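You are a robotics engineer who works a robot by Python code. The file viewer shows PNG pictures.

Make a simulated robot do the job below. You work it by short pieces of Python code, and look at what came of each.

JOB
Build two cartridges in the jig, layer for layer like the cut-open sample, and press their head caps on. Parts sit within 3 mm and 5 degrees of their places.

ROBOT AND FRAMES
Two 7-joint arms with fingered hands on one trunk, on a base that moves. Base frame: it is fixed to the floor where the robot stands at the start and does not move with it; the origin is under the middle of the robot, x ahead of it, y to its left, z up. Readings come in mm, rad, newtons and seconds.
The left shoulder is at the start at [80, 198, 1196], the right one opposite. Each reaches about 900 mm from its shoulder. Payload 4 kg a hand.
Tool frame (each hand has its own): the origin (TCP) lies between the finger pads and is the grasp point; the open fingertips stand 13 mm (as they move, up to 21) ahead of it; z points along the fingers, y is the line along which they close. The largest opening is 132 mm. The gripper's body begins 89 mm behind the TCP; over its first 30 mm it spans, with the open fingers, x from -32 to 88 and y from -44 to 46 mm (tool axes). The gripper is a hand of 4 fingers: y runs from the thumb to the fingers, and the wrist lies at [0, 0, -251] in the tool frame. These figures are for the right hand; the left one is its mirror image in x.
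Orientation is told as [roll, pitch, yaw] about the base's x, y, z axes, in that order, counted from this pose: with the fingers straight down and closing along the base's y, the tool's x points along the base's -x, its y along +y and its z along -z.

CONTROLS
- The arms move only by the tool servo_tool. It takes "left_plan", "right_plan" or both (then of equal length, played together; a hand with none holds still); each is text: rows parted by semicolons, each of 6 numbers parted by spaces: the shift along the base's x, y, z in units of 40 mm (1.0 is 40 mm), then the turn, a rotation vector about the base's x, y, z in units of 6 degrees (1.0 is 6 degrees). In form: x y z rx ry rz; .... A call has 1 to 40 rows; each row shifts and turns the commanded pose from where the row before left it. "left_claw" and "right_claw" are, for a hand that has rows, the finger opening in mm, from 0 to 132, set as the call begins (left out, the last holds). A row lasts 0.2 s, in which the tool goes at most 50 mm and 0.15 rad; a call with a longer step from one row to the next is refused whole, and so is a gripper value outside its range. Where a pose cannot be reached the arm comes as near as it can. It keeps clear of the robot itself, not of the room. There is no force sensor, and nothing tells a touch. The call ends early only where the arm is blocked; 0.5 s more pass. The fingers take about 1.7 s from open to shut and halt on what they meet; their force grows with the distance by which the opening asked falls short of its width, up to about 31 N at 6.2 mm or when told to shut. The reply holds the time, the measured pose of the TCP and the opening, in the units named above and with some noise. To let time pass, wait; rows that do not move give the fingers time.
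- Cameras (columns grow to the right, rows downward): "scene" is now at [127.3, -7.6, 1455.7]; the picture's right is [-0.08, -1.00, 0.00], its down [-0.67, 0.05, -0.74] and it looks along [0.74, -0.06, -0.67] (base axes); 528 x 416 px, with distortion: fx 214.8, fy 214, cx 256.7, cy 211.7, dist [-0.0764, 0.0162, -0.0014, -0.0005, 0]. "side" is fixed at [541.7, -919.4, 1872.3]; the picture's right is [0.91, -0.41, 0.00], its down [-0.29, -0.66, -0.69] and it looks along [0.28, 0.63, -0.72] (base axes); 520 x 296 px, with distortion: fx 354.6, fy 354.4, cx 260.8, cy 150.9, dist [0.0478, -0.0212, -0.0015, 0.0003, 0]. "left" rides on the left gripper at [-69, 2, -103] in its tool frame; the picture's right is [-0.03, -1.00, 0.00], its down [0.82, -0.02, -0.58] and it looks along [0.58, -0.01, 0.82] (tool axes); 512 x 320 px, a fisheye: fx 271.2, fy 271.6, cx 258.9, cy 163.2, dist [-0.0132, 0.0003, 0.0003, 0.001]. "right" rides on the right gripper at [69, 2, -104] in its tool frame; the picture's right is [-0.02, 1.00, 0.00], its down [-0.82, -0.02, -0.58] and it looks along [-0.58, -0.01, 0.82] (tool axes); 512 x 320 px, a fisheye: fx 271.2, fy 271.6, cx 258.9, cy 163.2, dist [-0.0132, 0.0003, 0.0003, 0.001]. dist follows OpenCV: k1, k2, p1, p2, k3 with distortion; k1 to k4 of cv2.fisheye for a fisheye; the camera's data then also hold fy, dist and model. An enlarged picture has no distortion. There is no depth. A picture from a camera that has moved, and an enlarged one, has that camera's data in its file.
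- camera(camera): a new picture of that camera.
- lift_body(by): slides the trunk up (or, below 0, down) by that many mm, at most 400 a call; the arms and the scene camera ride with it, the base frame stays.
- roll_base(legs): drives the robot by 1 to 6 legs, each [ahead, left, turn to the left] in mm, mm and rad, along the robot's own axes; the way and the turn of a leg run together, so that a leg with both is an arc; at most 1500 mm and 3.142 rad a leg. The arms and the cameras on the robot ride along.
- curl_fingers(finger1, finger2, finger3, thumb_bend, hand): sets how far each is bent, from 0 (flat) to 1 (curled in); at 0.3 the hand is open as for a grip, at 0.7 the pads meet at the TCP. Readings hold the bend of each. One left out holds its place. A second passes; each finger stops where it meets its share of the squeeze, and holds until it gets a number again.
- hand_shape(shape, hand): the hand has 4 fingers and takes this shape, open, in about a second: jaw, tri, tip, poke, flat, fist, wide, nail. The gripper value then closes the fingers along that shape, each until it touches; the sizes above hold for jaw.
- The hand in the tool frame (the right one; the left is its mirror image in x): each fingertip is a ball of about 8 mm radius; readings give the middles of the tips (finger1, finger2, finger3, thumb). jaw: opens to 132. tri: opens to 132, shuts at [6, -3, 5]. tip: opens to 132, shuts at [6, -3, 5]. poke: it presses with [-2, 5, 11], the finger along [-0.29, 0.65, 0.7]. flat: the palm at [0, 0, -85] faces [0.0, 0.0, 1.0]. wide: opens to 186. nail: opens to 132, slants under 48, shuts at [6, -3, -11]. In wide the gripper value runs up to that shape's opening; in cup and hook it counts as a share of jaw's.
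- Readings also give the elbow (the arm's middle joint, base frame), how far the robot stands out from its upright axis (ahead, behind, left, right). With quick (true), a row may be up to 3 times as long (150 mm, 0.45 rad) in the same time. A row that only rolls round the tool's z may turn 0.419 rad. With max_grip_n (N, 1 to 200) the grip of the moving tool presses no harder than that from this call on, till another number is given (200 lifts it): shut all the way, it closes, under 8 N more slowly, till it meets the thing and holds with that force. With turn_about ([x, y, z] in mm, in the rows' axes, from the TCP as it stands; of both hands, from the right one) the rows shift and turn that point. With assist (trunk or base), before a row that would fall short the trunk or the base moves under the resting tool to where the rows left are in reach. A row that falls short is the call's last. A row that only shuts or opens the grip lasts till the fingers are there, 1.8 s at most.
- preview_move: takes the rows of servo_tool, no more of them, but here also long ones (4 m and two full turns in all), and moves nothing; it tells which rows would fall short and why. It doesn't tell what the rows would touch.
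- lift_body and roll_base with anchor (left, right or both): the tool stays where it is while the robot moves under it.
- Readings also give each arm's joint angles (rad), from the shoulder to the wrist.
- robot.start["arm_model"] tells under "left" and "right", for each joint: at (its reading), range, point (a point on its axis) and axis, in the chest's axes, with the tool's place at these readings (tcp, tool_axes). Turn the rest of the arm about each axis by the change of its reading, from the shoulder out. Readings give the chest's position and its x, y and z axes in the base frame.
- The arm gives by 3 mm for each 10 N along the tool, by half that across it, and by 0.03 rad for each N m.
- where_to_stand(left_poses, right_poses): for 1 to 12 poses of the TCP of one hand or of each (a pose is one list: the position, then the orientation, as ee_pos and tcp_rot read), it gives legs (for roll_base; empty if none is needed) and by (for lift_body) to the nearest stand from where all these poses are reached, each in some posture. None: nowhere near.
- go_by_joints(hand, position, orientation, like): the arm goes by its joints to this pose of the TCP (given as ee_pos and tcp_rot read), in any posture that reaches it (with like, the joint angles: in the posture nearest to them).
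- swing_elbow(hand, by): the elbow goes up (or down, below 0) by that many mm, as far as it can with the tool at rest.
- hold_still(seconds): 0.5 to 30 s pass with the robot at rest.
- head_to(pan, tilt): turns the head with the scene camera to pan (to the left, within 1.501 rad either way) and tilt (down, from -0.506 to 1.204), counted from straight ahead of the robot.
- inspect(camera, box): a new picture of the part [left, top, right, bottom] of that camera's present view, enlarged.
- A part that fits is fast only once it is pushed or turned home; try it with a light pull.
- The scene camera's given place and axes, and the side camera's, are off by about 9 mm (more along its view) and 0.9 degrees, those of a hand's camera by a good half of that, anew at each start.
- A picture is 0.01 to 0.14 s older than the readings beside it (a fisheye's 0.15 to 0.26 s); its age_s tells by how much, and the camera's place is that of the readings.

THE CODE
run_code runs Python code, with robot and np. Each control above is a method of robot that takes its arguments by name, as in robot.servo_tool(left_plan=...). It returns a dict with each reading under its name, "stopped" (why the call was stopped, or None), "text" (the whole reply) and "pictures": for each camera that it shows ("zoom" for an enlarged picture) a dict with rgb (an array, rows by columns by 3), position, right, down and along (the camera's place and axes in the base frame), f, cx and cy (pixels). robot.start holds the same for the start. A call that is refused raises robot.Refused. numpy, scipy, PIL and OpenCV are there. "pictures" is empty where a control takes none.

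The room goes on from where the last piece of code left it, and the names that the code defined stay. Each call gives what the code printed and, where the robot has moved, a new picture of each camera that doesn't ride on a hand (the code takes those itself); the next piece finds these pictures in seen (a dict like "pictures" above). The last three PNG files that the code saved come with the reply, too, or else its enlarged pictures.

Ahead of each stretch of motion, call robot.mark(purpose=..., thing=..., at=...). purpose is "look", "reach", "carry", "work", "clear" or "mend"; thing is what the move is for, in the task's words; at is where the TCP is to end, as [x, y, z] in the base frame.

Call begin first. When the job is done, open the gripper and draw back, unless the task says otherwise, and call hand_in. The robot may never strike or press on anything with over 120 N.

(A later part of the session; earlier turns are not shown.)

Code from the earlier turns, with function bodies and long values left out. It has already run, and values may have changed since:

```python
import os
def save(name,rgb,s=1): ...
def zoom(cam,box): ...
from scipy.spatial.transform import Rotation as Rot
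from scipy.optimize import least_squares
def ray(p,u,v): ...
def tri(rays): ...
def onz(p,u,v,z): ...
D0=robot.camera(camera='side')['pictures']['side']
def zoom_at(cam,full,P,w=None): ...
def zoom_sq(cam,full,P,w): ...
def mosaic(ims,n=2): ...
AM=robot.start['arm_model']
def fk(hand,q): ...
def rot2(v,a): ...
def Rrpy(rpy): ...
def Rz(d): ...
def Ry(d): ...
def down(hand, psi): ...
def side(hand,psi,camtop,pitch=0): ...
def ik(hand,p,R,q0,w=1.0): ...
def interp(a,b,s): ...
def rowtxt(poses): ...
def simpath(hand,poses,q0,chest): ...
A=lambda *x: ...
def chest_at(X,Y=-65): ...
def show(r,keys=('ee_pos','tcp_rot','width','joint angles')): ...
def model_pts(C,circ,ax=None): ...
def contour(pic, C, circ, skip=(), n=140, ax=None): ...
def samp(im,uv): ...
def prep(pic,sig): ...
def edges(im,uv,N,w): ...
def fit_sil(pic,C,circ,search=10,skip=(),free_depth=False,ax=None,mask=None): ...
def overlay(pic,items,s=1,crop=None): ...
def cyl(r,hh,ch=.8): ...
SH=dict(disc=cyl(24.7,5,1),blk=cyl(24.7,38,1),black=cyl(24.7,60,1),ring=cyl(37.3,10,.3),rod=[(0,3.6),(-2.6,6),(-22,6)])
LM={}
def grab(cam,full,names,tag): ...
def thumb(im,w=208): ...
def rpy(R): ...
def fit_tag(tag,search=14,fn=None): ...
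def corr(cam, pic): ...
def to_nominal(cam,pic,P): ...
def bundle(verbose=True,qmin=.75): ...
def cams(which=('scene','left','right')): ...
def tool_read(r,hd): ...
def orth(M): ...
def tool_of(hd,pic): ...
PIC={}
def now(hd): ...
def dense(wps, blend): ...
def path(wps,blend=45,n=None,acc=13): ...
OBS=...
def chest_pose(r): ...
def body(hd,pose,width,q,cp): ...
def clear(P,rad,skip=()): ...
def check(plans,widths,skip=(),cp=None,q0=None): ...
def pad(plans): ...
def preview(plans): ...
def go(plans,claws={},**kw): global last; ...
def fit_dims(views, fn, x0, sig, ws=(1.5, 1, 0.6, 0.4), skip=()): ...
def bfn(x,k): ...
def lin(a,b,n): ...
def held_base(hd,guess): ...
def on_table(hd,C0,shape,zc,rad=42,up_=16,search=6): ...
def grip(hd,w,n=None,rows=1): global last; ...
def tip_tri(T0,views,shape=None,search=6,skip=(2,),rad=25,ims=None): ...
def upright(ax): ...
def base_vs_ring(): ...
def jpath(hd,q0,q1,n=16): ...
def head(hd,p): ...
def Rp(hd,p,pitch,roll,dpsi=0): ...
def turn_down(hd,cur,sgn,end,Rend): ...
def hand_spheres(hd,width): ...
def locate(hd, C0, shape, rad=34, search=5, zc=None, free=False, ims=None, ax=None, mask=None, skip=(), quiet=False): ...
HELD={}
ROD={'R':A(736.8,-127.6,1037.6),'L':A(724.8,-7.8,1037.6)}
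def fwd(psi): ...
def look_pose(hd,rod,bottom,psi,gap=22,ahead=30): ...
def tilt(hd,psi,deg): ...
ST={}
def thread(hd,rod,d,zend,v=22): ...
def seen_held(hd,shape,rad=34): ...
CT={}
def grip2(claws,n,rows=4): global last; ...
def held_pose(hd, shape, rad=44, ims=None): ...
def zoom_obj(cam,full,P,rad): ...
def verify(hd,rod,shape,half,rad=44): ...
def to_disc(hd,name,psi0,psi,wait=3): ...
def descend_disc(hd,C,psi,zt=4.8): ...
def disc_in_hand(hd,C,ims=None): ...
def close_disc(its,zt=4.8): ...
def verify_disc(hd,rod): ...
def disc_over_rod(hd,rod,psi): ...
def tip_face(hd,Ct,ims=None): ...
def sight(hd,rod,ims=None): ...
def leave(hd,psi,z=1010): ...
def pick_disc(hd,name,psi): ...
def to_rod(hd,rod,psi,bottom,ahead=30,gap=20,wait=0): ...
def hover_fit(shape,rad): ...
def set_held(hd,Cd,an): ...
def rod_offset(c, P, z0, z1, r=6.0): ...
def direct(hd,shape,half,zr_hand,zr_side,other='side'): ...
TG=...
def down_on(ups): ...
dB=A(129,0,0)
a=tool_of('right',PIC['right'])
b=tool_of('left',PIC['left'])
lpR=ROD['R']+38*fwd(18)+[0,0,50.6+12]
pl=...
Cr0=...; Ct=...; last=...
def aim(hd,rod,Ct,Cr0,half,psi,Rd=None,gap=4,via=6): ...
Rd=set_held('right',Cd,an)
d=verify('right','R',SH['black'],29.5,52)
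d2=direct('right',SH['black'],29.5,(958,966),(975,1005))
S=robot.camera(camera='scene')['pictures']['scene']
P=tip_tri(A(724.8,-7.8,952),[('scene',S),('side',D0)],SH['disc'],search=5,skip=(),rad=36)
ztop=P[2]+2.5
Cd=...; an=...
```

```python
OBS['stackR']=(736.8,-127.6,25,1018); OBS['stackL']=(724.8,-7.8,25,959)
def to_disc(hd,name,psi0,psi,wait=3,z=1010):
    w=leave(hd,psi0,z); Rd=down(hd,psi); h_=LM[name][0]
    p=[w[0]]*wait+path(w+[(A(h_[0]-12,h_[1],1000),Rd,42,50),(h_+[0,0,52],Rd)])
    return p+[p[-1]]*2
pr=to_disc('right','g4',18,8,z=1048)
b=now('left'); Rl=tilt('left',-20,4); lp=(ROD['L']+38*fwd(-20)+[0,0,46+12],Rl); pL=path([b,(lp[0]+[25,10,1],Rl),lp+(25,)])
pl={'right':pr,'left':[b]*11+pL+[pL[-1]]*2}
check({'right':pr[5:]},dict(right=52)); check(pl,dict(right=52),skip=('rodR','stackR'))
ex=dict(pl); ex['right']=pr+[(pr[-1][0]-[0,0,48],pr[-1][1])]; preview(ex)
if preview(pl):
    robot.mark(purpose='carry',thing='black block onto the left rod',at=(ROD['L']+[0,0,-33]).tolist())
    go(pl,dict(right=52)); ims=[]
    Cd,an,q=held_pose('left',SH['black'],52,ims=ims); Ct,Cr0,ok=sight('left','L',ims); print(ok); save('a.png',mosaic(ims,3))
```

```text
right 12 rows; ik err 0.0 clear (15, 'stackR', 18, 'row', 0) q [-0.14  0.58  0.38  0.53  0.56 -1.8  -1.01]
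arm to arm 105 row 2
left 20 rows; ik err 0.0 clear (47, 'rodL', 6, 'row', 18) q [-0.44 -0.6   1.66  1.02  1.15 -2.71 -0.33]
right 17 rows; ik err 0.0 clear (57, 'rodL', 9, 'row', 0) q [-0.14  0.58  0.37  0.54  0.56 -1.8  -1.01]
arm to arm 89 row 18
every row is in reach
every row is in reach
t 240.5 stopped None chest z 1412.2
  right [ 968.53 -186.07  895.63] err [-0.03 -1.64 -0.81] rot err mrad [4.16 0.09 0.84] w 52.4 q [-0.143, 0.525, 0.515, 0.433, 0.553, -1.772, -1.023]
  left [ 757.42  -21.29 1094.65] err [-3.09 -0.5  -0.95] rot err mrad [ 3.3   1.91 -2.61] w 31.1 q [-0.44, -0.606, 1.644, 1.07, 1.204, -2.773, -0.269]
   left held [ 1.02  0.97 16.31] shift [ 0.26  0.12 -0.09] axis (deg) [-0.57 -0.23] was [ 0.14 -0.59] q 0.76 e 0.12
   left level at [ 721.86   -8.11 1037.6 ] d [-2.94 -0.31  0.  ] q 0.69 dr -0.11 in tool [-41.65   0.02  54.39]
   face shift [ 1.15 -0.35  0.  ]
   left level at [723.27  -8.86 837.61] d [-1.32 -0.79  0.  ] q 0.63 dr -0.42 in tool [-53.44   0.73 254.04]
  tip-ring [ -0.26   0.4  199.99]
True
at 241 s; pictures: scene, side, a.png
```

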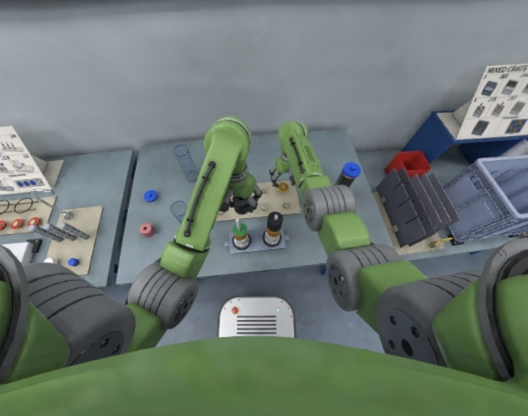

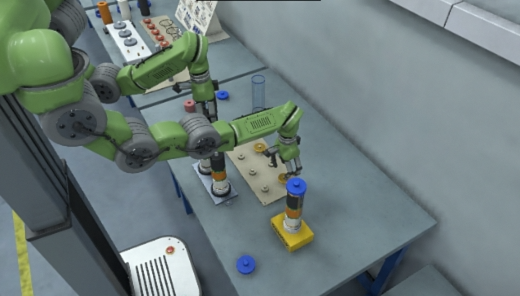

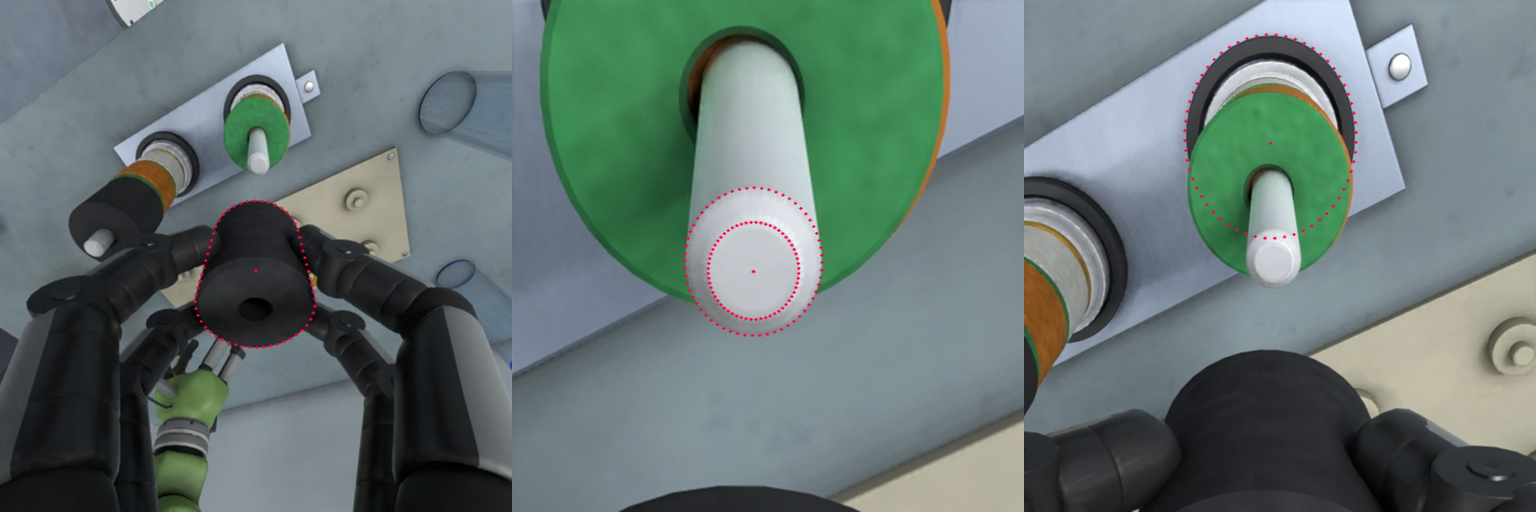

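```python
Rd=set_held('left',Cd,an)
aim('left','L',Ct,Cr0,29.5,-20,Rd=Rd,via=4); d=verify('left','L',SH['black'],29.5,52)
Cd,an,q=held_pose('left',SH['black'],52); B=Cd-29.5*an
c=corr('left',zoom_obj('left',PIC['left'],A(*B[:2],965),30)); n1,o1,s1=rod_offset(c,B,961,968); print(n1,o1,s1,'ring method',n1@d)
```

```text
every row is in reach
t 241.8 stopped None chest z 1417.0
  left [ 723.74   -6.79 1087.43] err [2.23 0.01 0.12] rot err mrad [-5.53 -3.45  2.14] w 31.1 q [-0.438, -0.782, 1.62, 1.274, 1.239, -2.798, -0.243]
   left held [ 1.11  0.93 16.53] shift [ 0.09 -0.05  0.22] axis (deg) [-0.24  0.32] was [-0.2   0.32] q 0.78 e 0.11
   left level at [725.79  -9.13 837.61] d [ 1.2  -1.06  0.  ] q 0.71 dr -0.42 in tool [-13.3   -0.69 249.49]
tip - underside [-0.   -0.04 -3.92]
   left held [ 1.07  0.94 16.48] shift [ 0.05 -0.03  0.18] axis (deg) [-0.31  0.34] was [-0.2   0.32] q 0.78 e 0.10
[ 0.36  0.93 -0.  ] -0.10000000000002096 0.0 ring method -0.03487461764422585
at 242 s; pictures: scene, side, a.png
```

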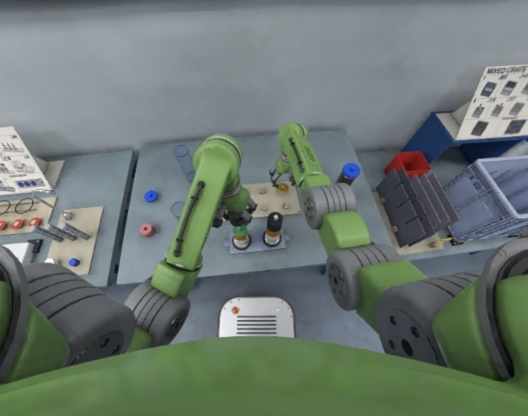

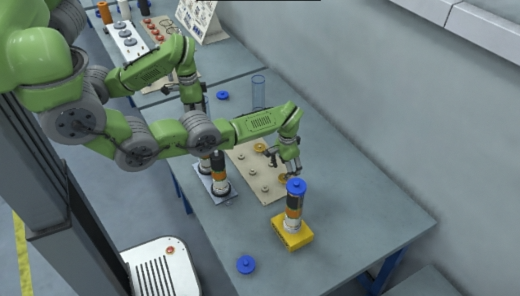

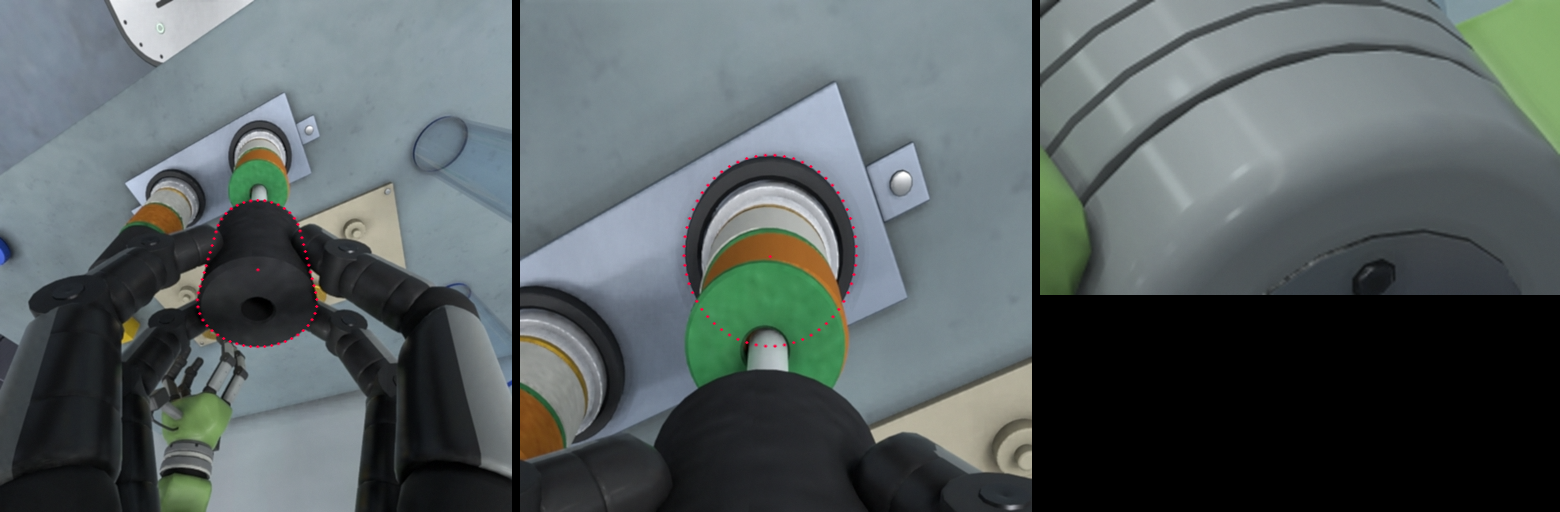

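```python
thread('left','L',d,958.3+46+.5,v=16); ims=[]; Cd,an,q=held_pose('left',SH['black'],52,ims=ims); print(Cd); ims.append(PIC['left']['rgb']); save('a.png',mosaic(ims))
OBS['stackL']=(724.8,-7.8,25,1018)
pl={'left':to_disc('left','g2',-20,-12,z=1048)}; check({'left':pl['left'][6:]},dict(left=52)); check(pl,dict(left=52),skip=('rodL','stackL')); preview(pl)
```

```text
t 244.0 stopped None chest z 1418.5
  left [ 722.54   -6.57 1004.75] err [-1.2   0.26 -0.05] rot err mrad [ 1.57  0.57 -1.9 ] w 30.4 q [-0.436, -0.691, 1.278, 1.386, 0.951, -2.454, -0.532]
   left held [ 1.01  0.9  16.5 ] shift [-0.01 -0.07  0.19] axis (deg) [-0.47  0.71] was [-0.17  0.23] q 0.76 e 0.12
[724.11  -8.24 988.36]
left 11 rows; ik err 0.0 clear (21, 'stackL', 0, 'row', 0) q [-0.24  0.51  0.42  0.58  0.58 -1.83 -0.96]
arm to arm 69 row 9
left 17 rows; ik err 0.0 clear (40, 'stackR', 20, 'row', 0) q [-0.24  0.51  0.41  0.59  0.58 -1.83 -0.96]
arm to arm 69 row 15
every row is in reach
at 244 s; pictures: scene, side, a.png
```

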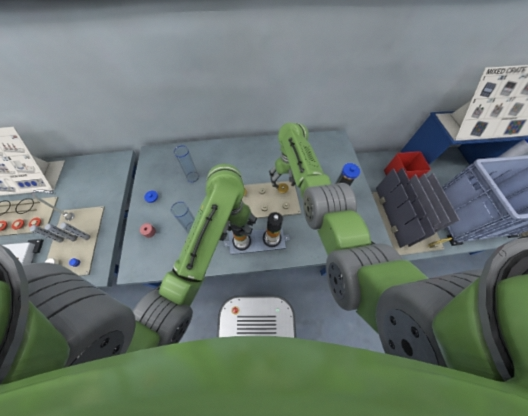

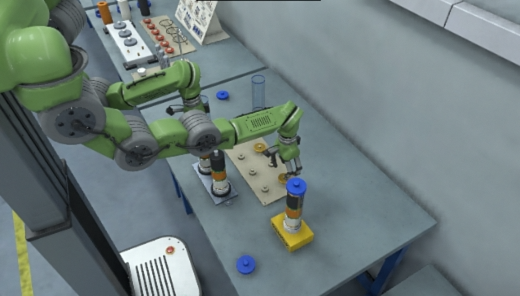

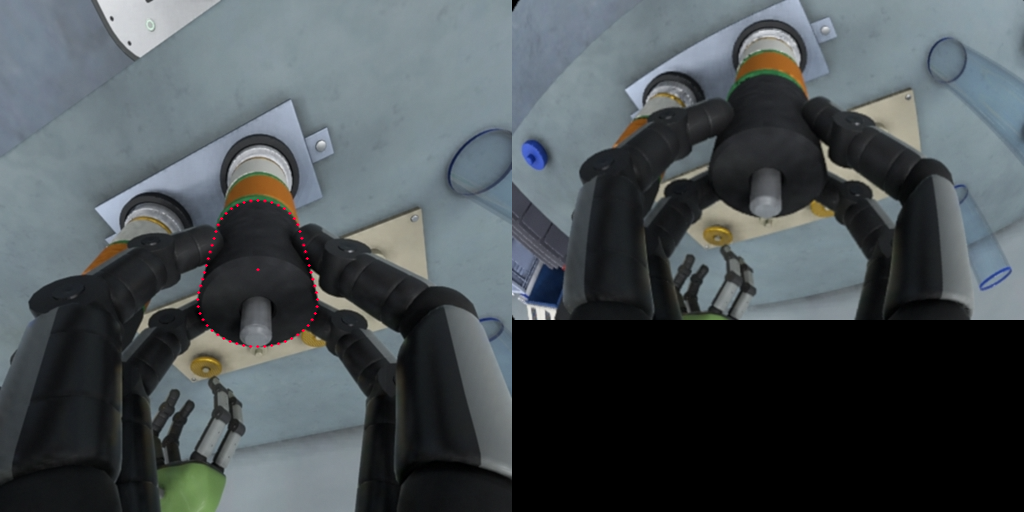

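```python
robot.mark(purpose='reach',thing='gold mesh discs',at=(LM['g2'][0]+[0,0,4]).tolist())
go(pl,dict(left=52)); now('right')
TG={'left':'g2','right':'g4'}; PSI={'left':-12,'right':8}; pl={}; ims=[]; ok=last['stopped'] is None
for hd in TG:
    C,_,q=locate(hd,LM[TG[hd]][0],SH['disc'],ims=ims,search=7); Cf,_,_=locate(hd,C,SH['disc'],free=True,search=1); CT[hd]=(C+Cf)/2; ok&=q>.7
    pl[hd]=descend_disc(hd,CT[hd],PSI[hd])
check(pl,{})
if ok and preview(pl):
    go(pl); its={hd:disc_in_hand(hd,CT[hd],ims) for hd in TG}; print(its)
    if all(np.linalg.norm(it[:2])<3.5 and abs(it[2]-4.8)<3 for it in its.values()):
        close_disc(its,zt=4.5); print(last['left_fingertips'],last['right_fingertips'])
        ims+=[zoom_obj(hd,PIC[hd],CT[hd],34)['rgb'] for hd in TG]
save('a.png',mosaic(ims,2))
```

```text
t 248.3 stopped None chest z 1419.4
  left [949.49   2.39 896.55] err [-0.27  0.59  0.14] rot err mrad [-2.4   1.16 -0.88] w 51.6 q [-0.243, 0.478, 0.466, 0.576, 0.579, -1.836, -0.958]
   left level at [949.65   0.79 844.41] d [-0.11 -1.02  0.  ] q 1.00 dr -0.01 in tool [ 0.52  1.4  52.15]
   left free at [949.7    0.79 844.39] d [ 0.06  0.01 -0.02] q 1.00 dr -0.01 in tool [ 0.57  1.38 52.17]
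   right level at [ 967.38 -186.33  844.44] d [-1.18 -1.9   0.  ] q 1.00 dr 0.03 in tool [ 1.3  -0.19 51.19]
   right free at [ 967.47 -186.33  844.18] d [ 0.09  0.   -0.26] q 1.00 dr -0.02 in tool [ 1.21 -0.2  51.45]
left 7 rows; ik err 0.0 clear (75, 'rodL', 31, 'row', 5) q [-0.24  0.62  0.25  0.48  0.48 -1.61 -1.05]
right 6 rows; ik err 0.0 clear (94, 'sblock', 15, 'row', 4) q [-0.14  0.7   0.26  0.32  0.44 -1.52 -1.13]
arm to arm 68 row 5
every row is in reach
t 250.7 stopped None chest z 1419.4
  left [951.23   0.55 849.45] err [ 1.56 -0.24  0.25] rot err mrad [-0.17 -2.1  -0.5 ] w 51.6 q [-0.246, 0.609, 0.265, 0.483, 0.483, -1.616, -1.051]
  right [ 968.06 -184.86  850.43] err [0.64 1.47 1.32] rot err mrad [-2.87  3.61  1.47] w 52.4 q [-0.148, 0.682, 0.286, 0.321, 0.445, -1.536, -1.115]
   left level at [951.54   1.58 844.4 ] d [1.87 0.79 0.  ] q 0.96 dr 0.10 in tool [ 0.08 -1.08  5.05]
   left free at [950.71   1.75 845.76] d [1.03 0.96 1.37] q 0.96 dr 0.10 in tool [-0.77 -1.06  3.68]
   right level at [ 966.37 -185.81  844.31] d [-1.05  0.52  0.  ] q 1.00 dr 0.18 in tool [ 1.78 -0.69  6.13]
   right free at [ 966.07 -185.82  844.91] d [-1.35  0.51  0.6 ] q 1.00 dr 0.18 in tool [ 2.08 -0.66  5.54]
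{'left': array([-0.48, -1.07,  4.16]), 'right': array([ 1.98, -0.67,  5.74])}
t 252.8 stopped None chest z 1419.4
  left [951.52   0.75 849.24] err [ 0.07 -0.85 -0.21] rot err mrad [ 0.01  0.08 -0.01] w 33.9 q [-0.246, 0.609, 0.265, 0.483, 0.483, -1.616, -1.051]
  right [ 965.09 -185.42  849.06] err [-1.01 -0.29 -0.51] rot err mrad [-2.25  0.79 -1.95] w 35.0 q [-0.147, 0.654, 0.314, 0.33, 0.449, -1.546, -1.112]
   left free at [951.36   0.43 846.46] d [-0.17 -0.32  1.72] q 0.84 dr 0.23 in tool [-0.1   0.34  2.78]
   right free at [ 964.97 -185.27  844.22] d [-0.11  0.18 -0.34] q 0.76 dr -0.04 in tool [0.08 0.19 4.84]
[[-18.6, 23.7, 4.6], [18.1, 23.8, 4.9], [17.3, -25.1, 4.4], [-19.3, -24.0, 5.1]] [[18.4, 24.7, 3.9], [-17.7, 25.4, 3.5], [-17.2, -25.4, 5.3], [18.7, -23.9, 5.2]]
at 253 s; pictures: scene, side, a.png
```

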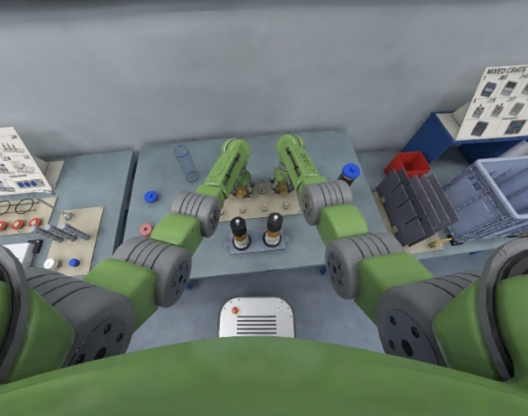

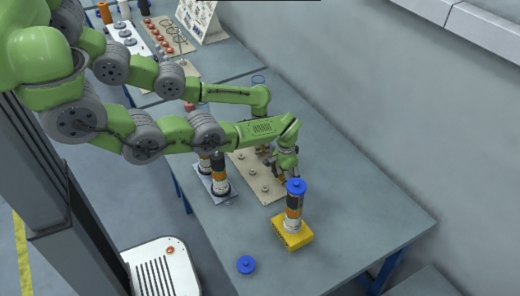

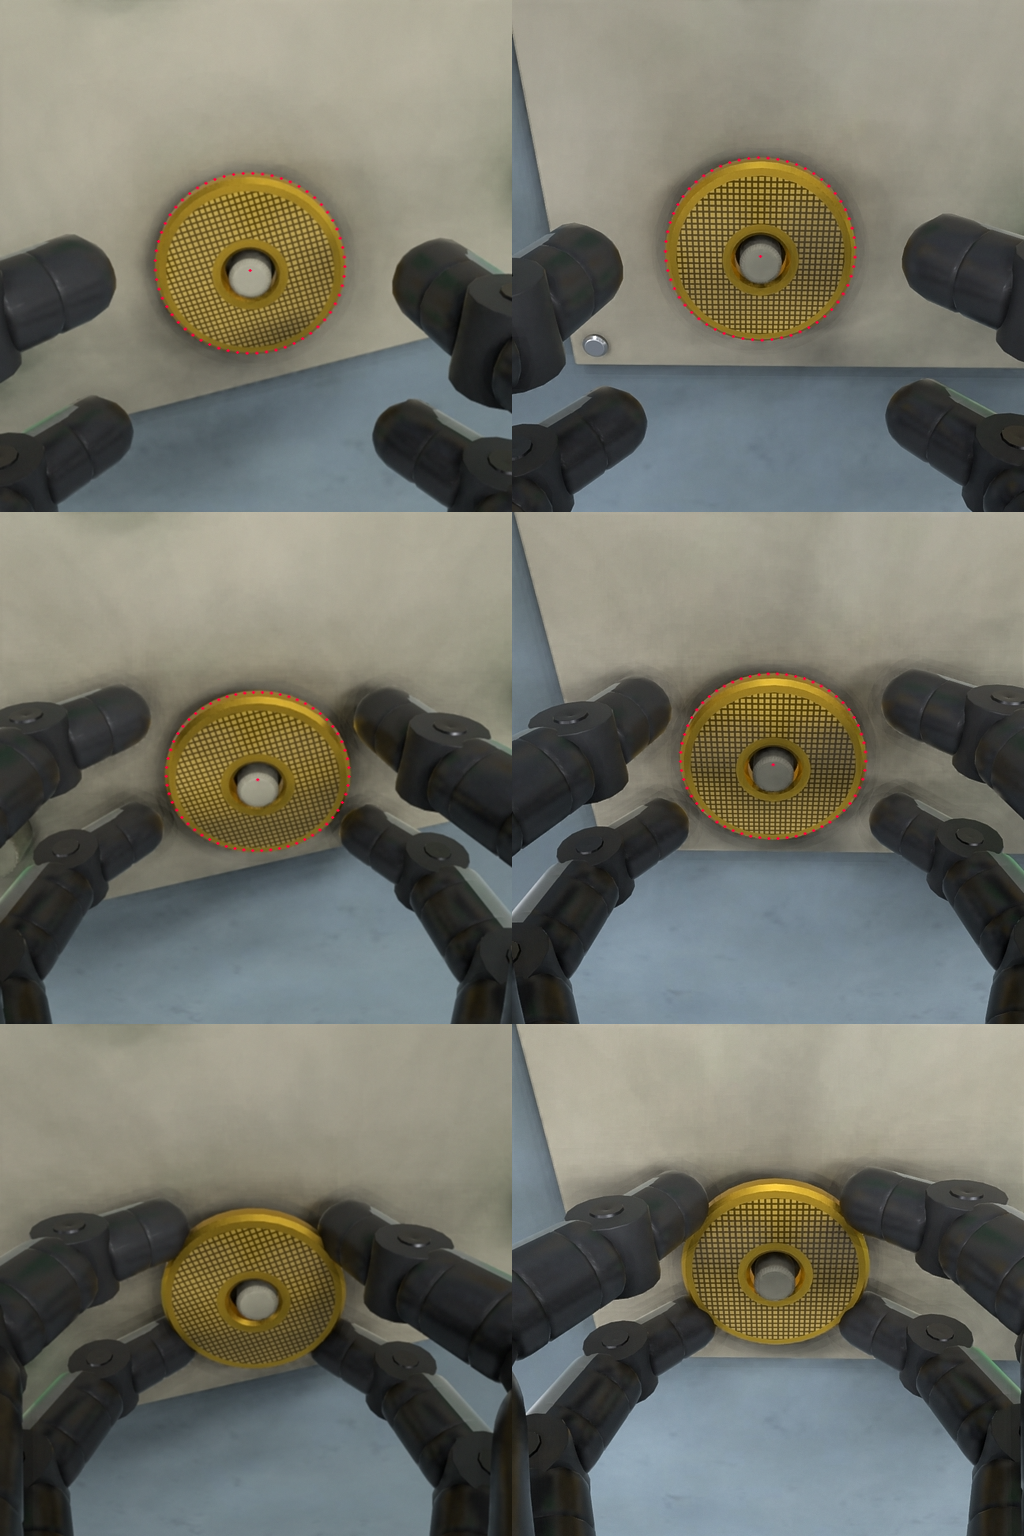

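```python
now('left'); now('right')
pR=to_rod('right','R',18,7)
a=tool_of('left',PIC['left'])
wl=(A(820,70,1068),down('left',-18))
pL=path([a,(a[0]+[0,0,14],a[1],8,3),(A(935,15,1017),interp(a,wl,.5)[1],34),wl+(26,)],blend=55,n=len(pR)-3)
pl={'left':pL,'right':pR}
print(len(pL),len(pR))
check(pl,{'left':34,'right':35}); preview(pl)
```

```text
14 16
left 13 rows; ik err 0.0 clear (71, 'stackL', 6, 'row', 13) q [-0.16 -0.38  1.53  0.85  1.11 -2.65 -0.62]
right 15 rows; ik err 0.0 clear (21, 'rodR', 12, 'row', 13) q [-0.4  -0.58  1.66  0.89  1.05 -2.58 -0.43]
arm to arm 54 row 10
every row is in reach
at 253 s; pictures: scene, side
```

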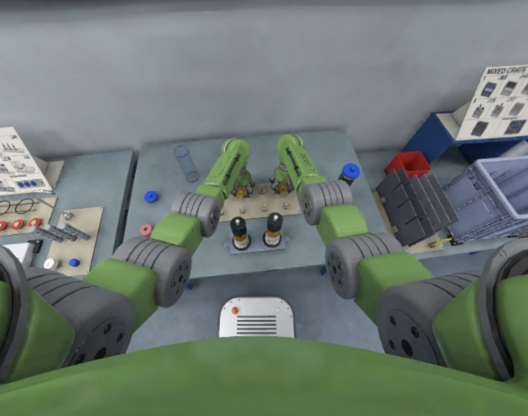

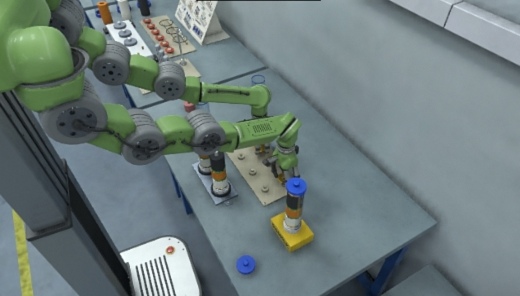

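```python
robot.mark(purpose='carry',thing='top gold mesh discs',at=[float(v) for v in pR[-1][0]])
go(pl)
d=disc_over_rod('right','R',18)
```

```text
t 257.1 stopped None chest z 1424.4
  left [ 819.66   71.61 1068.29] err [-0.34  1.61  0.29] rot err mrad [ 0.07  1.67 11.09] w 33.4 q [-0.155, -0.375, 1.482, 0.89, 1.114, -2.658, -0.604]
  right [ 763.58 -116.58 1064.48] err [-1.76  1.75 -0.12] rot err mrad [ 1.23 -3.84 -2.57] w 34.9 q [-0.408, -0.522, 1.52, 1.018, 1.141, -2.693, -0.333]
   right free at [ 763.12 -116.34 1059.42] d [-0.34  0.07 -0.22] q 0.73 dr -0.00 in tool [0.38 0.36 5.06]
  shift [0.31 0.17 0.22]
   right level at [ 735.07 -127.49 1037.6 ] d [-1.73  0.11  0.  ] q 1.00 dr 0.01 in tool [30.59 -1.64 26.76]
   face shift [ 0.1  -0.05  0.  ]
   right level at [ 735.16 -127.75  837.61] d [-1.42 -0.46  0.  ] q 0.61 dr -0.36 in tool [ 31.39  -1.92 226.75]
  tip-ring [  0.01   0.22 199.99]
every row is in reach
t 258.8 stopped None chest z 1424.4
  right [ 737.47 -129.81 1050.53] err [ 1.84 -2.04  1.38] rot err mrad [ 0.64 -0.63 -1.48] w 34.9 q [-0.407, -0.66, 1.501, 1.161, 1.11, -2.656, -0.367]
   right free at [ 736.97 -129.58 1045.48] d [-0.05 -0.01  0.01] q 0.73 dr 0.01 in tool [0.43 0.37 5.05]
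   right level at [ 736.36 -129.55  837.61] d [-0.21 -2.26  0.  ] q 0.69 dr -0.21 in tool [  2.     0.5  212.92]
tip - part [-0.59  0.25 -7.88]
at 259 s; pictures: scene, side, a.png
```

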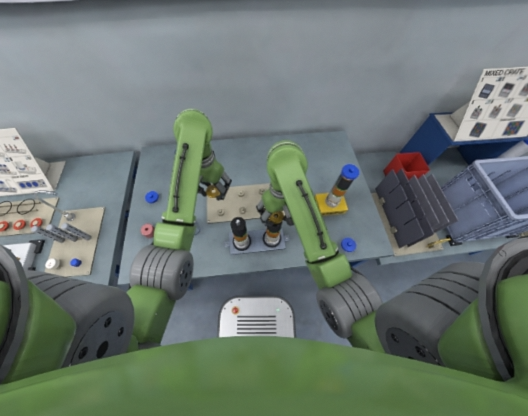

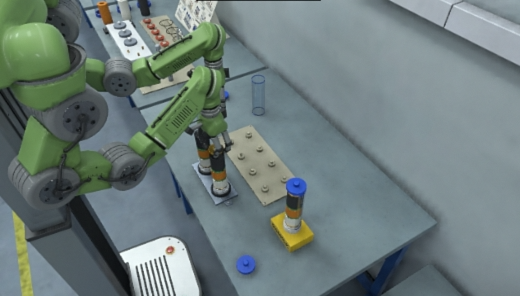

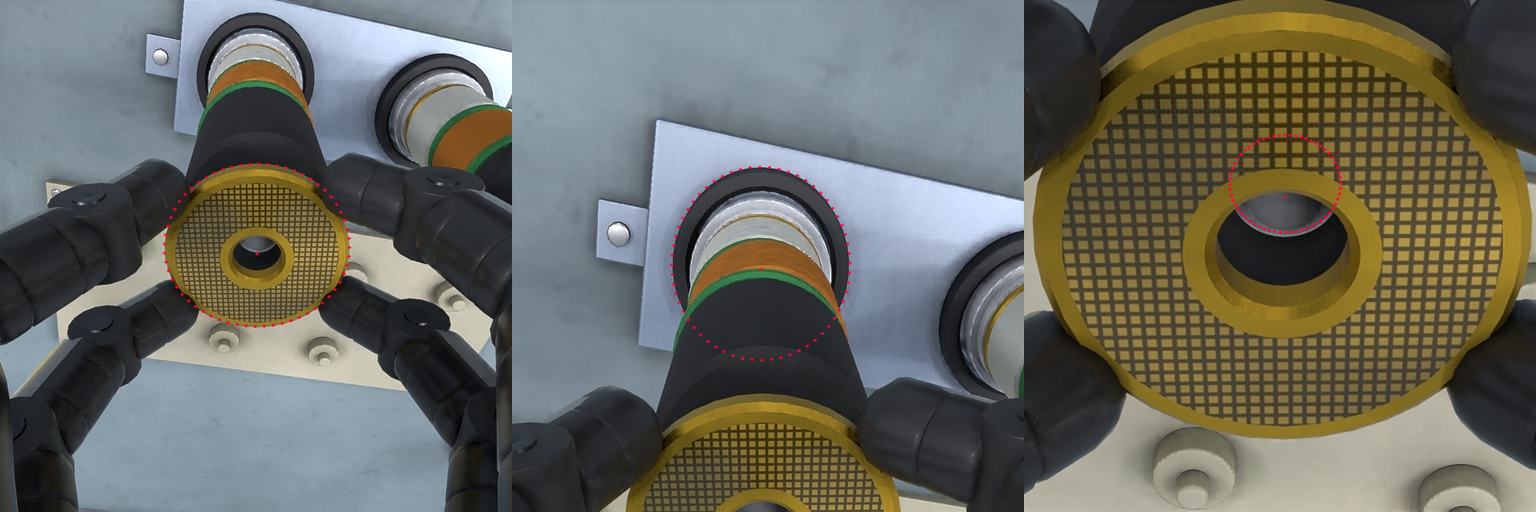

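```python
robot.mark(purpose='carry',thing='top gold mesh disc onto the right rod',at=[736.8,-127.6,1027])
thread('right','R',d,1027)
t,R=tool_of('right',PIC['right'])
c=zoom_obj('right',PIC['right'],t+R@HELD['right'],40)
D0=robot.camera(camera='side')['pictures']['side']
z=zoom_sq('side',D0,A(736,-127,1015),22)
save('a.png',mosaic([c['rgb'],z['rgb']],2))
```

```text
t 260.5 stopped None chest z 1424.8
  right [ 736.32 -128.96 1026.56] err [-0.55  0.6  -0.44] rot err mrad [-0.78 -0.59  0.41] w 35.1 q [-0.407, -0.63, 1.393, 1.208, 1.045, -2.58, -0.431]
at 260 s; pictures: scene, side, a.png
```

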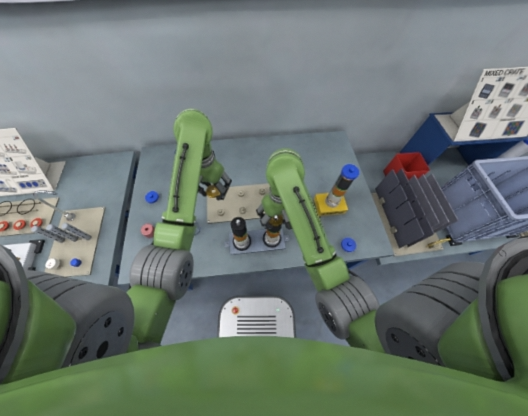

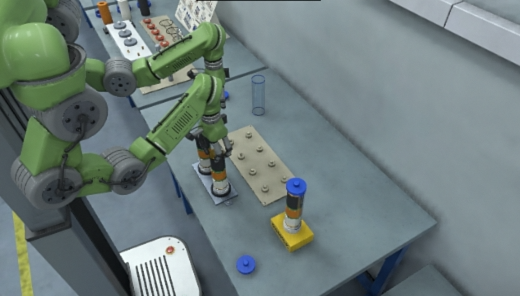

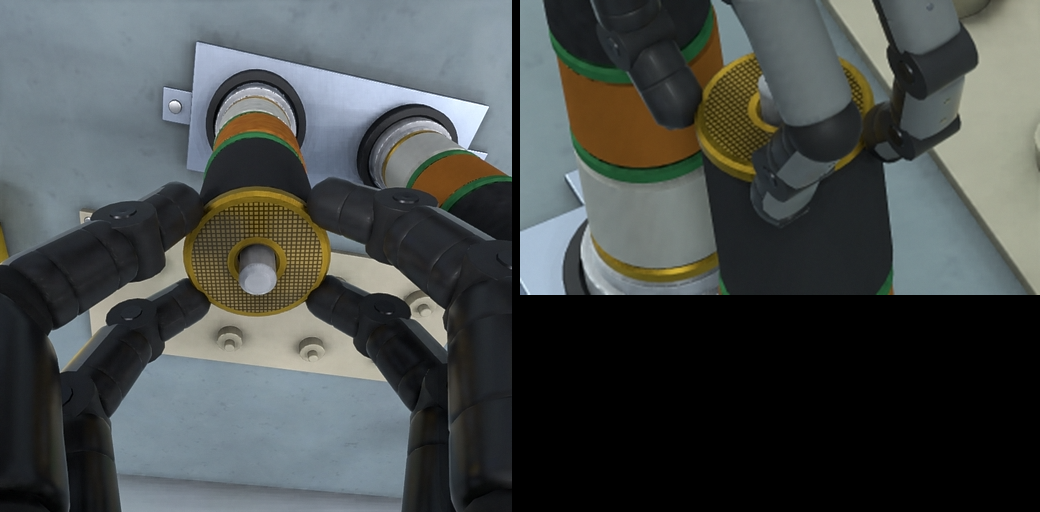

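```python
print(AM['left']['range'])
def margin(hd,p,R,cp,q0):
    rg=np.array(AM[hd]['range']); pl=cp[1].T@(p-cp[0]); Rl=cp[1].T@R
    def f(q):
        t,Rt,_,_=fk(hd,q); m=np.minimum(q-rg[:,0],rg[:,1]-q)
        return np.r_[t-pl,200*Rot.from_matrix(Rt@Rl.T).as_rotvec(),8*np.maximum(0,.45-m)**2*4,.15*(q-q0)]
    s=least_squares(f,np.clip(q0,rg[:,0]+1e-3,rg[:,1]-1e-3),bounds=(rg[:,0],rg[:,1]),max_nfev=60)
    m=np.minimum(s.x-rg[:,0],rg[:,1]-s.x)
    return np.linalg.norm(s.fun[:6]),m.min(),int(m.argmin())+1,s.x
qL=np.array([-0.2,0.1,0.8,0.7,0.8,-2.2,-0.8])
for X,Y,H in [(385,180,0),(390,230,0),(390,200,-15),(400,260,-25),(300,100,0),(200,-64,0)]:
    cp=(A(X+4,Y,1424),Rz(H)); out=[]
    sh=cp[0]+cp[1]@A(72,198,0)
    for nm,P in [('t2',A(1046,233,960)),('t1',A(783,196,960)),('Rhi',A(736.6,-127.4,1188)),('Lhi',A(724.7,-8,1188)),('Rlo',A(736.6,-127.4,992)),('Llo',A(724.7,-8,992)),('capL',A(932,398,848))]:
        psi=np.degrees(np.arctan2(*(P-sh)[1::-1]))
        e,m,j,q=margin('left',P,down('left',psi),cp,qL); out.append('%s e%.1f m%.2f J%d psi%d'%(nm,e,m,j,psi))
    print(X,Y,H,' | '.join(out))
```

```text
[[-1.8675, 1.8675], [-1.15192, 2.16421], [-0.45379, 1.65806], [0.03491, 2.56563], [-2.86234, 2.86234], [-2.86234, 2.86234], [-3.00197, 3.00197]]
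385 180 0 t2 e0.0 m0.43 J4 psi-13 | t1 e0.0 m0.52 J6 psi-29 | Rhi e0.1 m0.27 J6 psi-61 | Lhi e1.9 m0.00 J3 psi-55 | Rlo e0.0 m0.48 J4 psi-61 | Llo e0.0 m0.54 J6 psi-55 | capL e0.0 m0.70 J4 psi2
390 230 0 t2 e0.0 m0.39 J4 psi-18 | t1 e0.0 m0.54 J6 psi-36 | Rhi e0.0 m0.38 J6 psi-64 | Lhi e0.6 m0.15 J6 psi-59 | Rlo e0.0 m0.42 J4 psi-64 | Llo e0.0 m0.62 J6 psi-59 | capL e0.0 m0.72 J4 psi-3
390 200 -15 t2 e0.0 m0.56 J4 psi-14 | t1 e0.0 m0.49 J6 psi-33 | Rhi e0.3 m0.22 J6 psi-66 | Lhi e26.1 m0.00 J3 psi-61 | Rlo e0.0 m0.56 J4 psi-66 | Llo e0.0 m0.49 J6 psi-61 | capL e0.0 m0.89 J4 psi3
400 260 -25 t2 e0.0 m0.64 J4 psi-19 | t1 e0.0 m0.49 J6 psi-42 | Rhi e0.2 m0.25 J6 psi-71 | Lhi e13.5 m0.00 J3 psi-67 | Rlo e0.0 m0.51 J4 psi-71 | Llo e0.0 m0.52 J6 psi-67 | capL e0.0 m0.88 J3 psi-1
300 100 0 t2 e35.7 m0.25 J3 psi-5 | t1 e0.0 m0.57 J6 psi-14 | Rhi e0.2 m0.23 J6 psi-49 | Lhi e3.0 m0.00 J3 psi-41 | Rlo e0.0 m0.53 J4 psi-49 | Llo e0.0 m0.54 J6 psi-41 | capL e0.9 m0.31 J3 psi10
200 -64 0 t2 e103.1 m0.25 J3 psi7 | t1 e0.0 m0.68 J4 psi6 | Rhi e0.4 m0.19 J6 psi-29 | Lhi e1.6 m0.00 J3 psi-17 | Rlo e0.0 m0.62 J4 psi-29 | Llo e0.0 m0.54 J6 psi-17 | capL e89.2 m0.25 J3 psi21
at 260 s; pictures: none, as the robot has not moved
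```

```python
S0=robot.camera(camera='scene')['pictures']['scene']; D0=robot.camera(camera='side')['pictures']['side']
z1=zoom('scene',[60,200,360,416]); z2=zoom('side',[20,0,280,296])
save('a.png',z1['rgb'],2); save('b.png',z2['rgb'],2)
cs=corr('scene',S0)
print(z1['rgb'].shape,z2['rgb'].shape)
for nm,uv in [('rleg',(323,272)),('lleg',(137,292))]:
    print(nm,onz(cs,*uv,0))
for zz in (200,300): print(zz,[onz(cs,*uv,zz) for uv in [(257,297),(218,325),(296,325)]])
```

```text
(419, 528, 3) (295, 520, 3)
rleg [ 759.94 -571.93    0.  ]
lleg [612.99 826.55   0.  ]
200 [array([568.61, -67.14, 200.  ]), array([404.91, 171.24, 200.  ]), array([ 401.77, -303.54,  200.  ])]
300 [array([560.07, -67.1 , 300.  ]), array([407.66, 154.85, 300.  ]), array([ 404.73, -287.2 ,  300.  ])]
at 260 s; pictures: a.png, b.png
```

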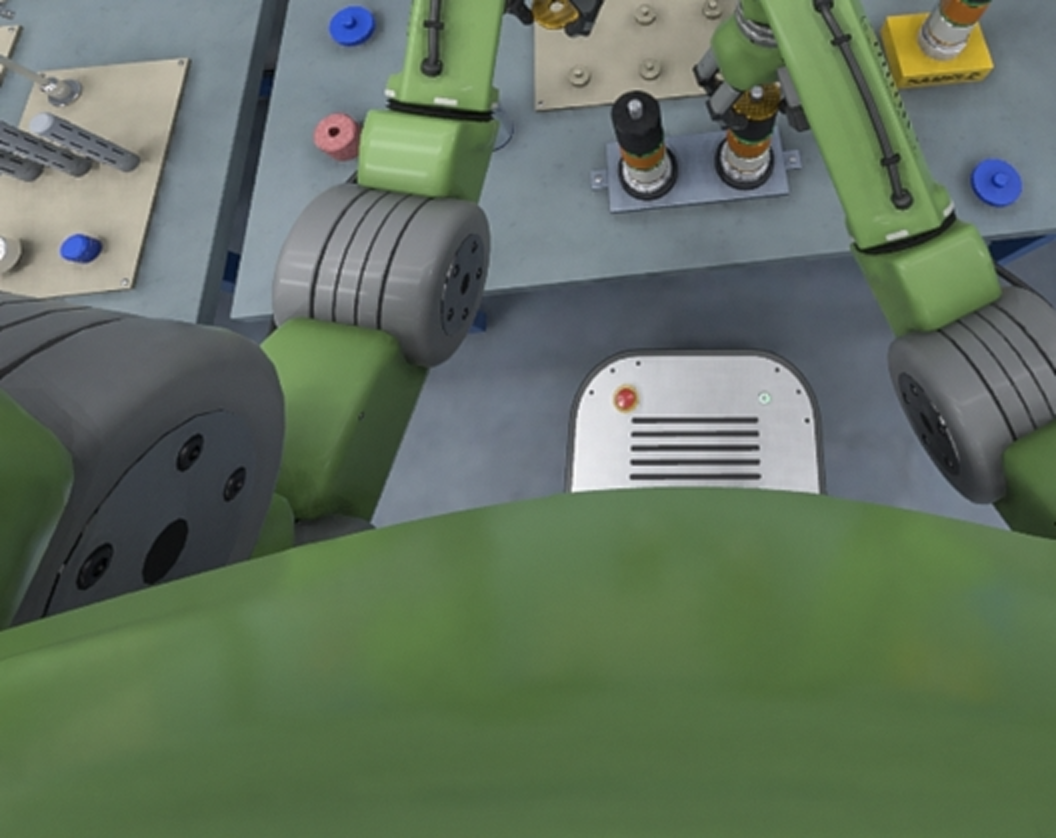

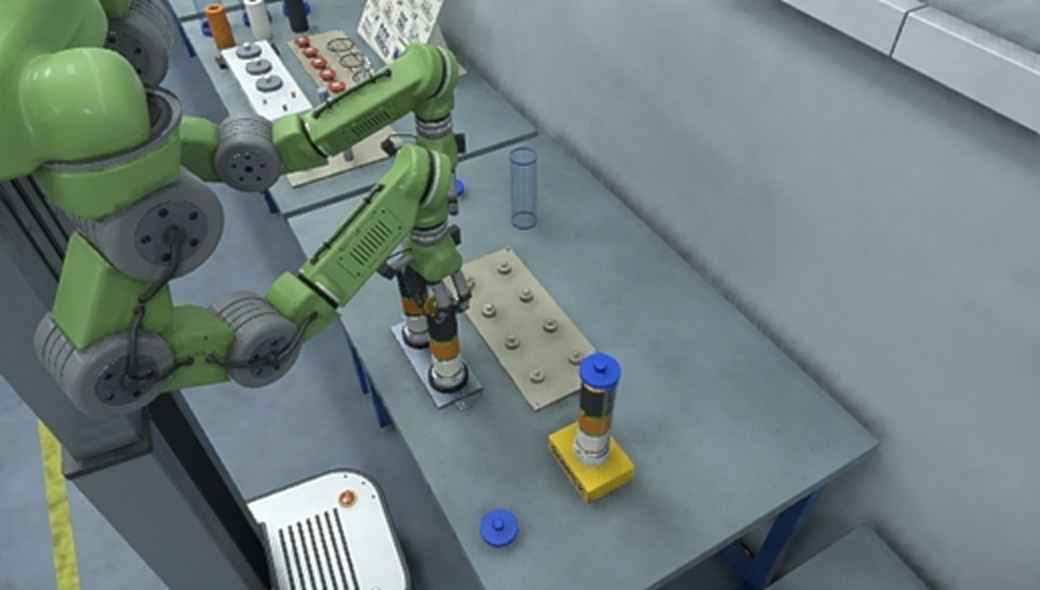

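```python
c1=corr('scene',z1); c2=corr('side',z2)
print('leg foot (scene)',onz(c1,486/2,330/2,0),' (side)',onz(c2,383/2,427/2,0),onz(c2,392/2,424/2,0))
P,e=tri([ray(c1,626/2,398/2),ray(c2,347/2,497/2)]); print('button',P,e)
for uv in [(690,349),(566,450),(824,450),(600,365)]: print(onz(c1,uv[0]/2,uv[1]/2,P[2]-25))
print('table corner',onz(c1,232/2,318/2,823))
```

```text
leg foot (scene) [636.74 406.81   0.  ]  (side) [641.64 411.91   0.  ] [670.34 411.1    0.  ]
button [488.37  61.5  263.31] [0.5777674061014728, 0.5777674061012287]
[572.42 -54.91 238.31]
[404.66 168.14 238.31]
[ 401.88 -294.94  238.31]
[545.3  115.03 238.31]
table corner [555.75 461.9  823.  ]
at 260 s; pictures: none, as the robot has not moved
```

```python
now('left'); now('right')
a=tool_of('right',PIC['right'])
hov=(A(702,-437,925),down('right',-40))
pR=path([a,(A(*a[0][:2],1066),a[1],28,16),(A(728,-260,1075),down('right',-5),42,60),(A(705,-425,985),down('right',-35),42,50),hov+(25,)],blend=50)
b=tool_of('left',PIC['left']); lp=look_pose('left','L',5,-18,20,30)
pL=[b]*5+path([b,lp+(25,)],n=6)
pl={'left':pL+[pL[-1]]*2,'right':pR+[pR[-1]]}
print(len(pL),len(pR))
check(pl,{'left':34,'right':54},skip=('stackR',)); preview(pl)
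```

```text
12 14
left 13 rows; ik err 0.0 clear (16, 'rodL', 6, 'row', 9) q [-0.43 -0.59  1.59  0.98  1.08 -2.62 -0.38]
right 14 rows; ik err 0.0 clear (16, 'rodR', 6, 'row', 3) q [ 0.56 -0.55  1.04  1.28  0.79 -2.21 -0.65]
arm to arm 104 row 1
right hand would fall short: row 7, 8, 9, 10, 11, 12, 13 (row 7: the arm would meet the robot's body; short by 34.0 mm and 0.105 rad; another posture of the arm reaches the last pose; with assist the robot looks for a place from which the rows are in reach)
at 260 s; pictures: scene, side
```

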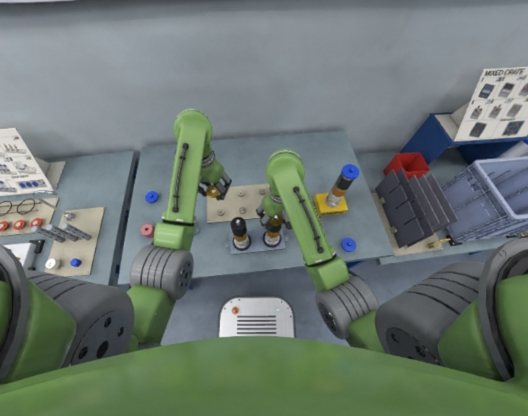

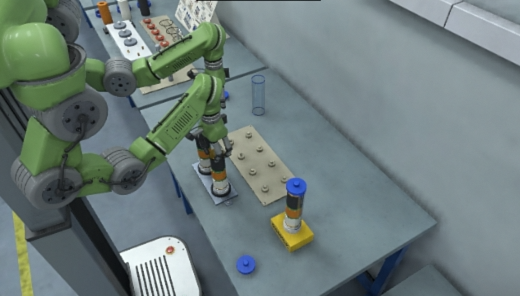

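```python
hov=(A(778,-262,1076),down('right',0))
pR=path([a,(A(*a[0][:2],1066),a[1],28,16),hov+(36,)],blend=50)
pL=[b]*5+path([b,lp+(25,)],n=6)
pl={'left':pL+[pL[-1]]*2,'right':pR+[pR[-1]]}
check(pl,{'left':34,'right':54},skip=('stackR',))
if preview(pl):
    robot.mark(purpose='clear',thing='top gold mesh disc on the right rod',at=[778,-262,1076])
    grip('right',52)
    robot.mark(purpose='carry',thing='top gold mesh disc to the left rod',at=[float(v) for v in lp[0]])
    go(pl)
    d=disc_over_rod('left','L',-18)
```

```text
left 13 rows; ik err 0.0 clear (16, 'rodL', 6, 'row', 9) q [-0.43 -0.59  1.59  0.98  1.08 -2.62 -0.38]
right 9 rows; ik err 0.0 clear (18, 'rodR', 18, 'row', 3) q [-0.   -0.61  1.6   1.03  1.18 -2.74 -0.39]
arm to arm 103 row 2
every row is in reach
grip right dt 1.5 w 51.9 [[17.5, 33.9, 6.5], [-18.0, 33.0, 4.7], [-17.6, -33.5, 4.3], [19.6, -34.3, 5.3]] None
t 265.1 stopped None chest z 1420.0
  left [ 752.62  -18.01 1062.35] err [-0.71 -0.94 -0.25] rot err mrad [ 3.21 -3.17 -6.13] w 35.8 q [-0.433, -0.595, 1.593, 0.997, 1.101, -2.649, -0.351]
  right [ 778.96 -262.77 1074.32] err [ 0.96 -0.77 -1.68] rot err mrad [5.81 5.33 4.71] w 51.9 q [0.002, -0.604, 1.611, 1.028, 1.225, -2.78, -0.356]
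   left free at [ 752.7   -18.37 1059.88] d [ 0.28 -0.08  0.31] q 0.84 dr 0.02 in tool [0.19 0.33 2.47]
  shift [ 0.29 -0.02 -0.31]
   left level at [ 724.32   -8.38 1037.6 ] d [-0.48 -0.58  0.  ] q 1.00 dr 0.04 in tool [-29.94  -0.13  24.69]
   face shift [-0.05  0.1   0.  ]
   left level at [725.35  -9.47 837.61] d [ 0.76 -1.39  0.  ] q 0.57 dr -0.45 in tool [-29.02   1.39 224.68]
  tip-ring [ -1.08   1.19 199.99]
every row is in reach
t 266.8 stopped None chest z 1416.9
  left [ 723.56   -7.93 1045.68] err [-0.62 -0.01 -0.89] rot err mrad [1.28 0.68 0.68] w 35.8 q [-0.442, -0.726, 1.557, 1.161, 1.091, -2.639, -0.353]
   left free at [ 723.45   -8.19 1043.42] d [-0.2   0.1   0.21] q 0.81 dr 0.06 in tool [-0.03  0.29  2.26]
   left level at [724.64  -9.   837.61] d [ 0.05 -0.92  0.  ] q 0.67 dr -0.31 in tool [  1.16   1.73 208.06]
tip - part [ 0.11  0.38 -5.82]
at 267 s; pictures: scene, side, a.png
```

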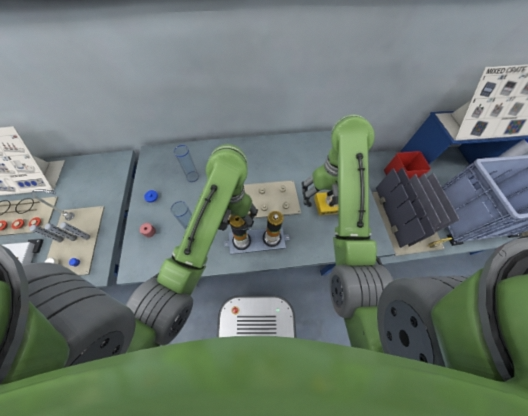

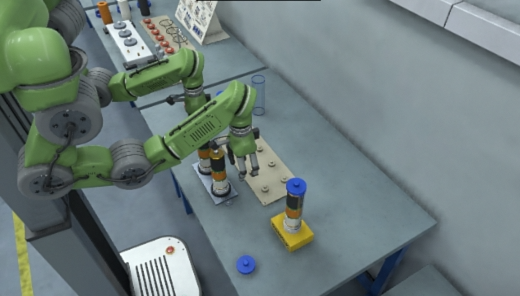

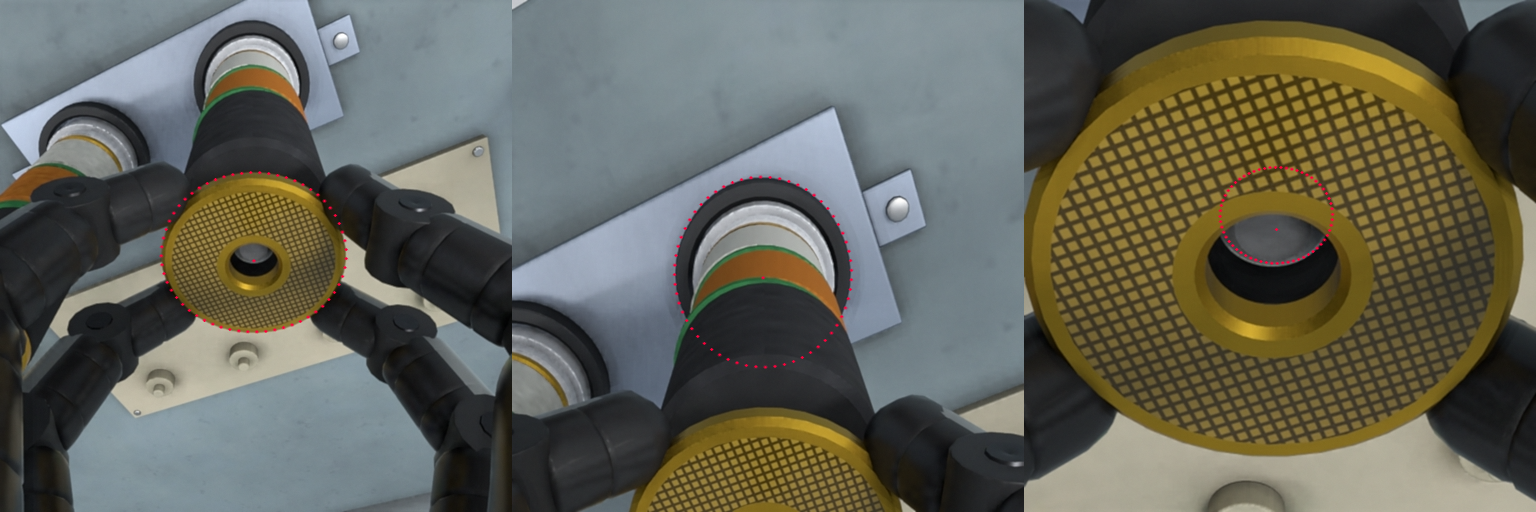

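```python
robot.mark(purpose='carry',thing='top gold mesh disc onto the left rod',at=[724.0,-7.8,1024.5])
thread('left','L',d,1024.3)
t,R=tool_of('left',PIC['left'])
c=zoom_obj('left',PIC['left'],t+R@HELD['left'],40)
D0=robot.camera(camera='side')['pictures']['side']; S0=robot.camera(camera='scene')['pictures']['scene']
z=zoom_sq('side',D0,A(730,-70,1000),30)
z2=zoom_obj('scene',S0,A(783,196,910),110)
z3=zoom_obj('scene',S0,A(1046,233,910),110)
save('a.png',mosaic([c['rgb'],z['rgb'],z2['rgb'],z3['rgb']],2))
```

```text
t 268.5 stopped None chest z 1416.9
  left [ 724.54   -7.67 1025.24] err [ 0.87 -0.12  0.94] rot err mrad [-0.41  2.14 -0.01] w 35.9 q [-0.44, -0.7, 1.463, 1.199, 1.038, -2.573, -0.408]
at 268 s; pictures: scene, side, a.png
```

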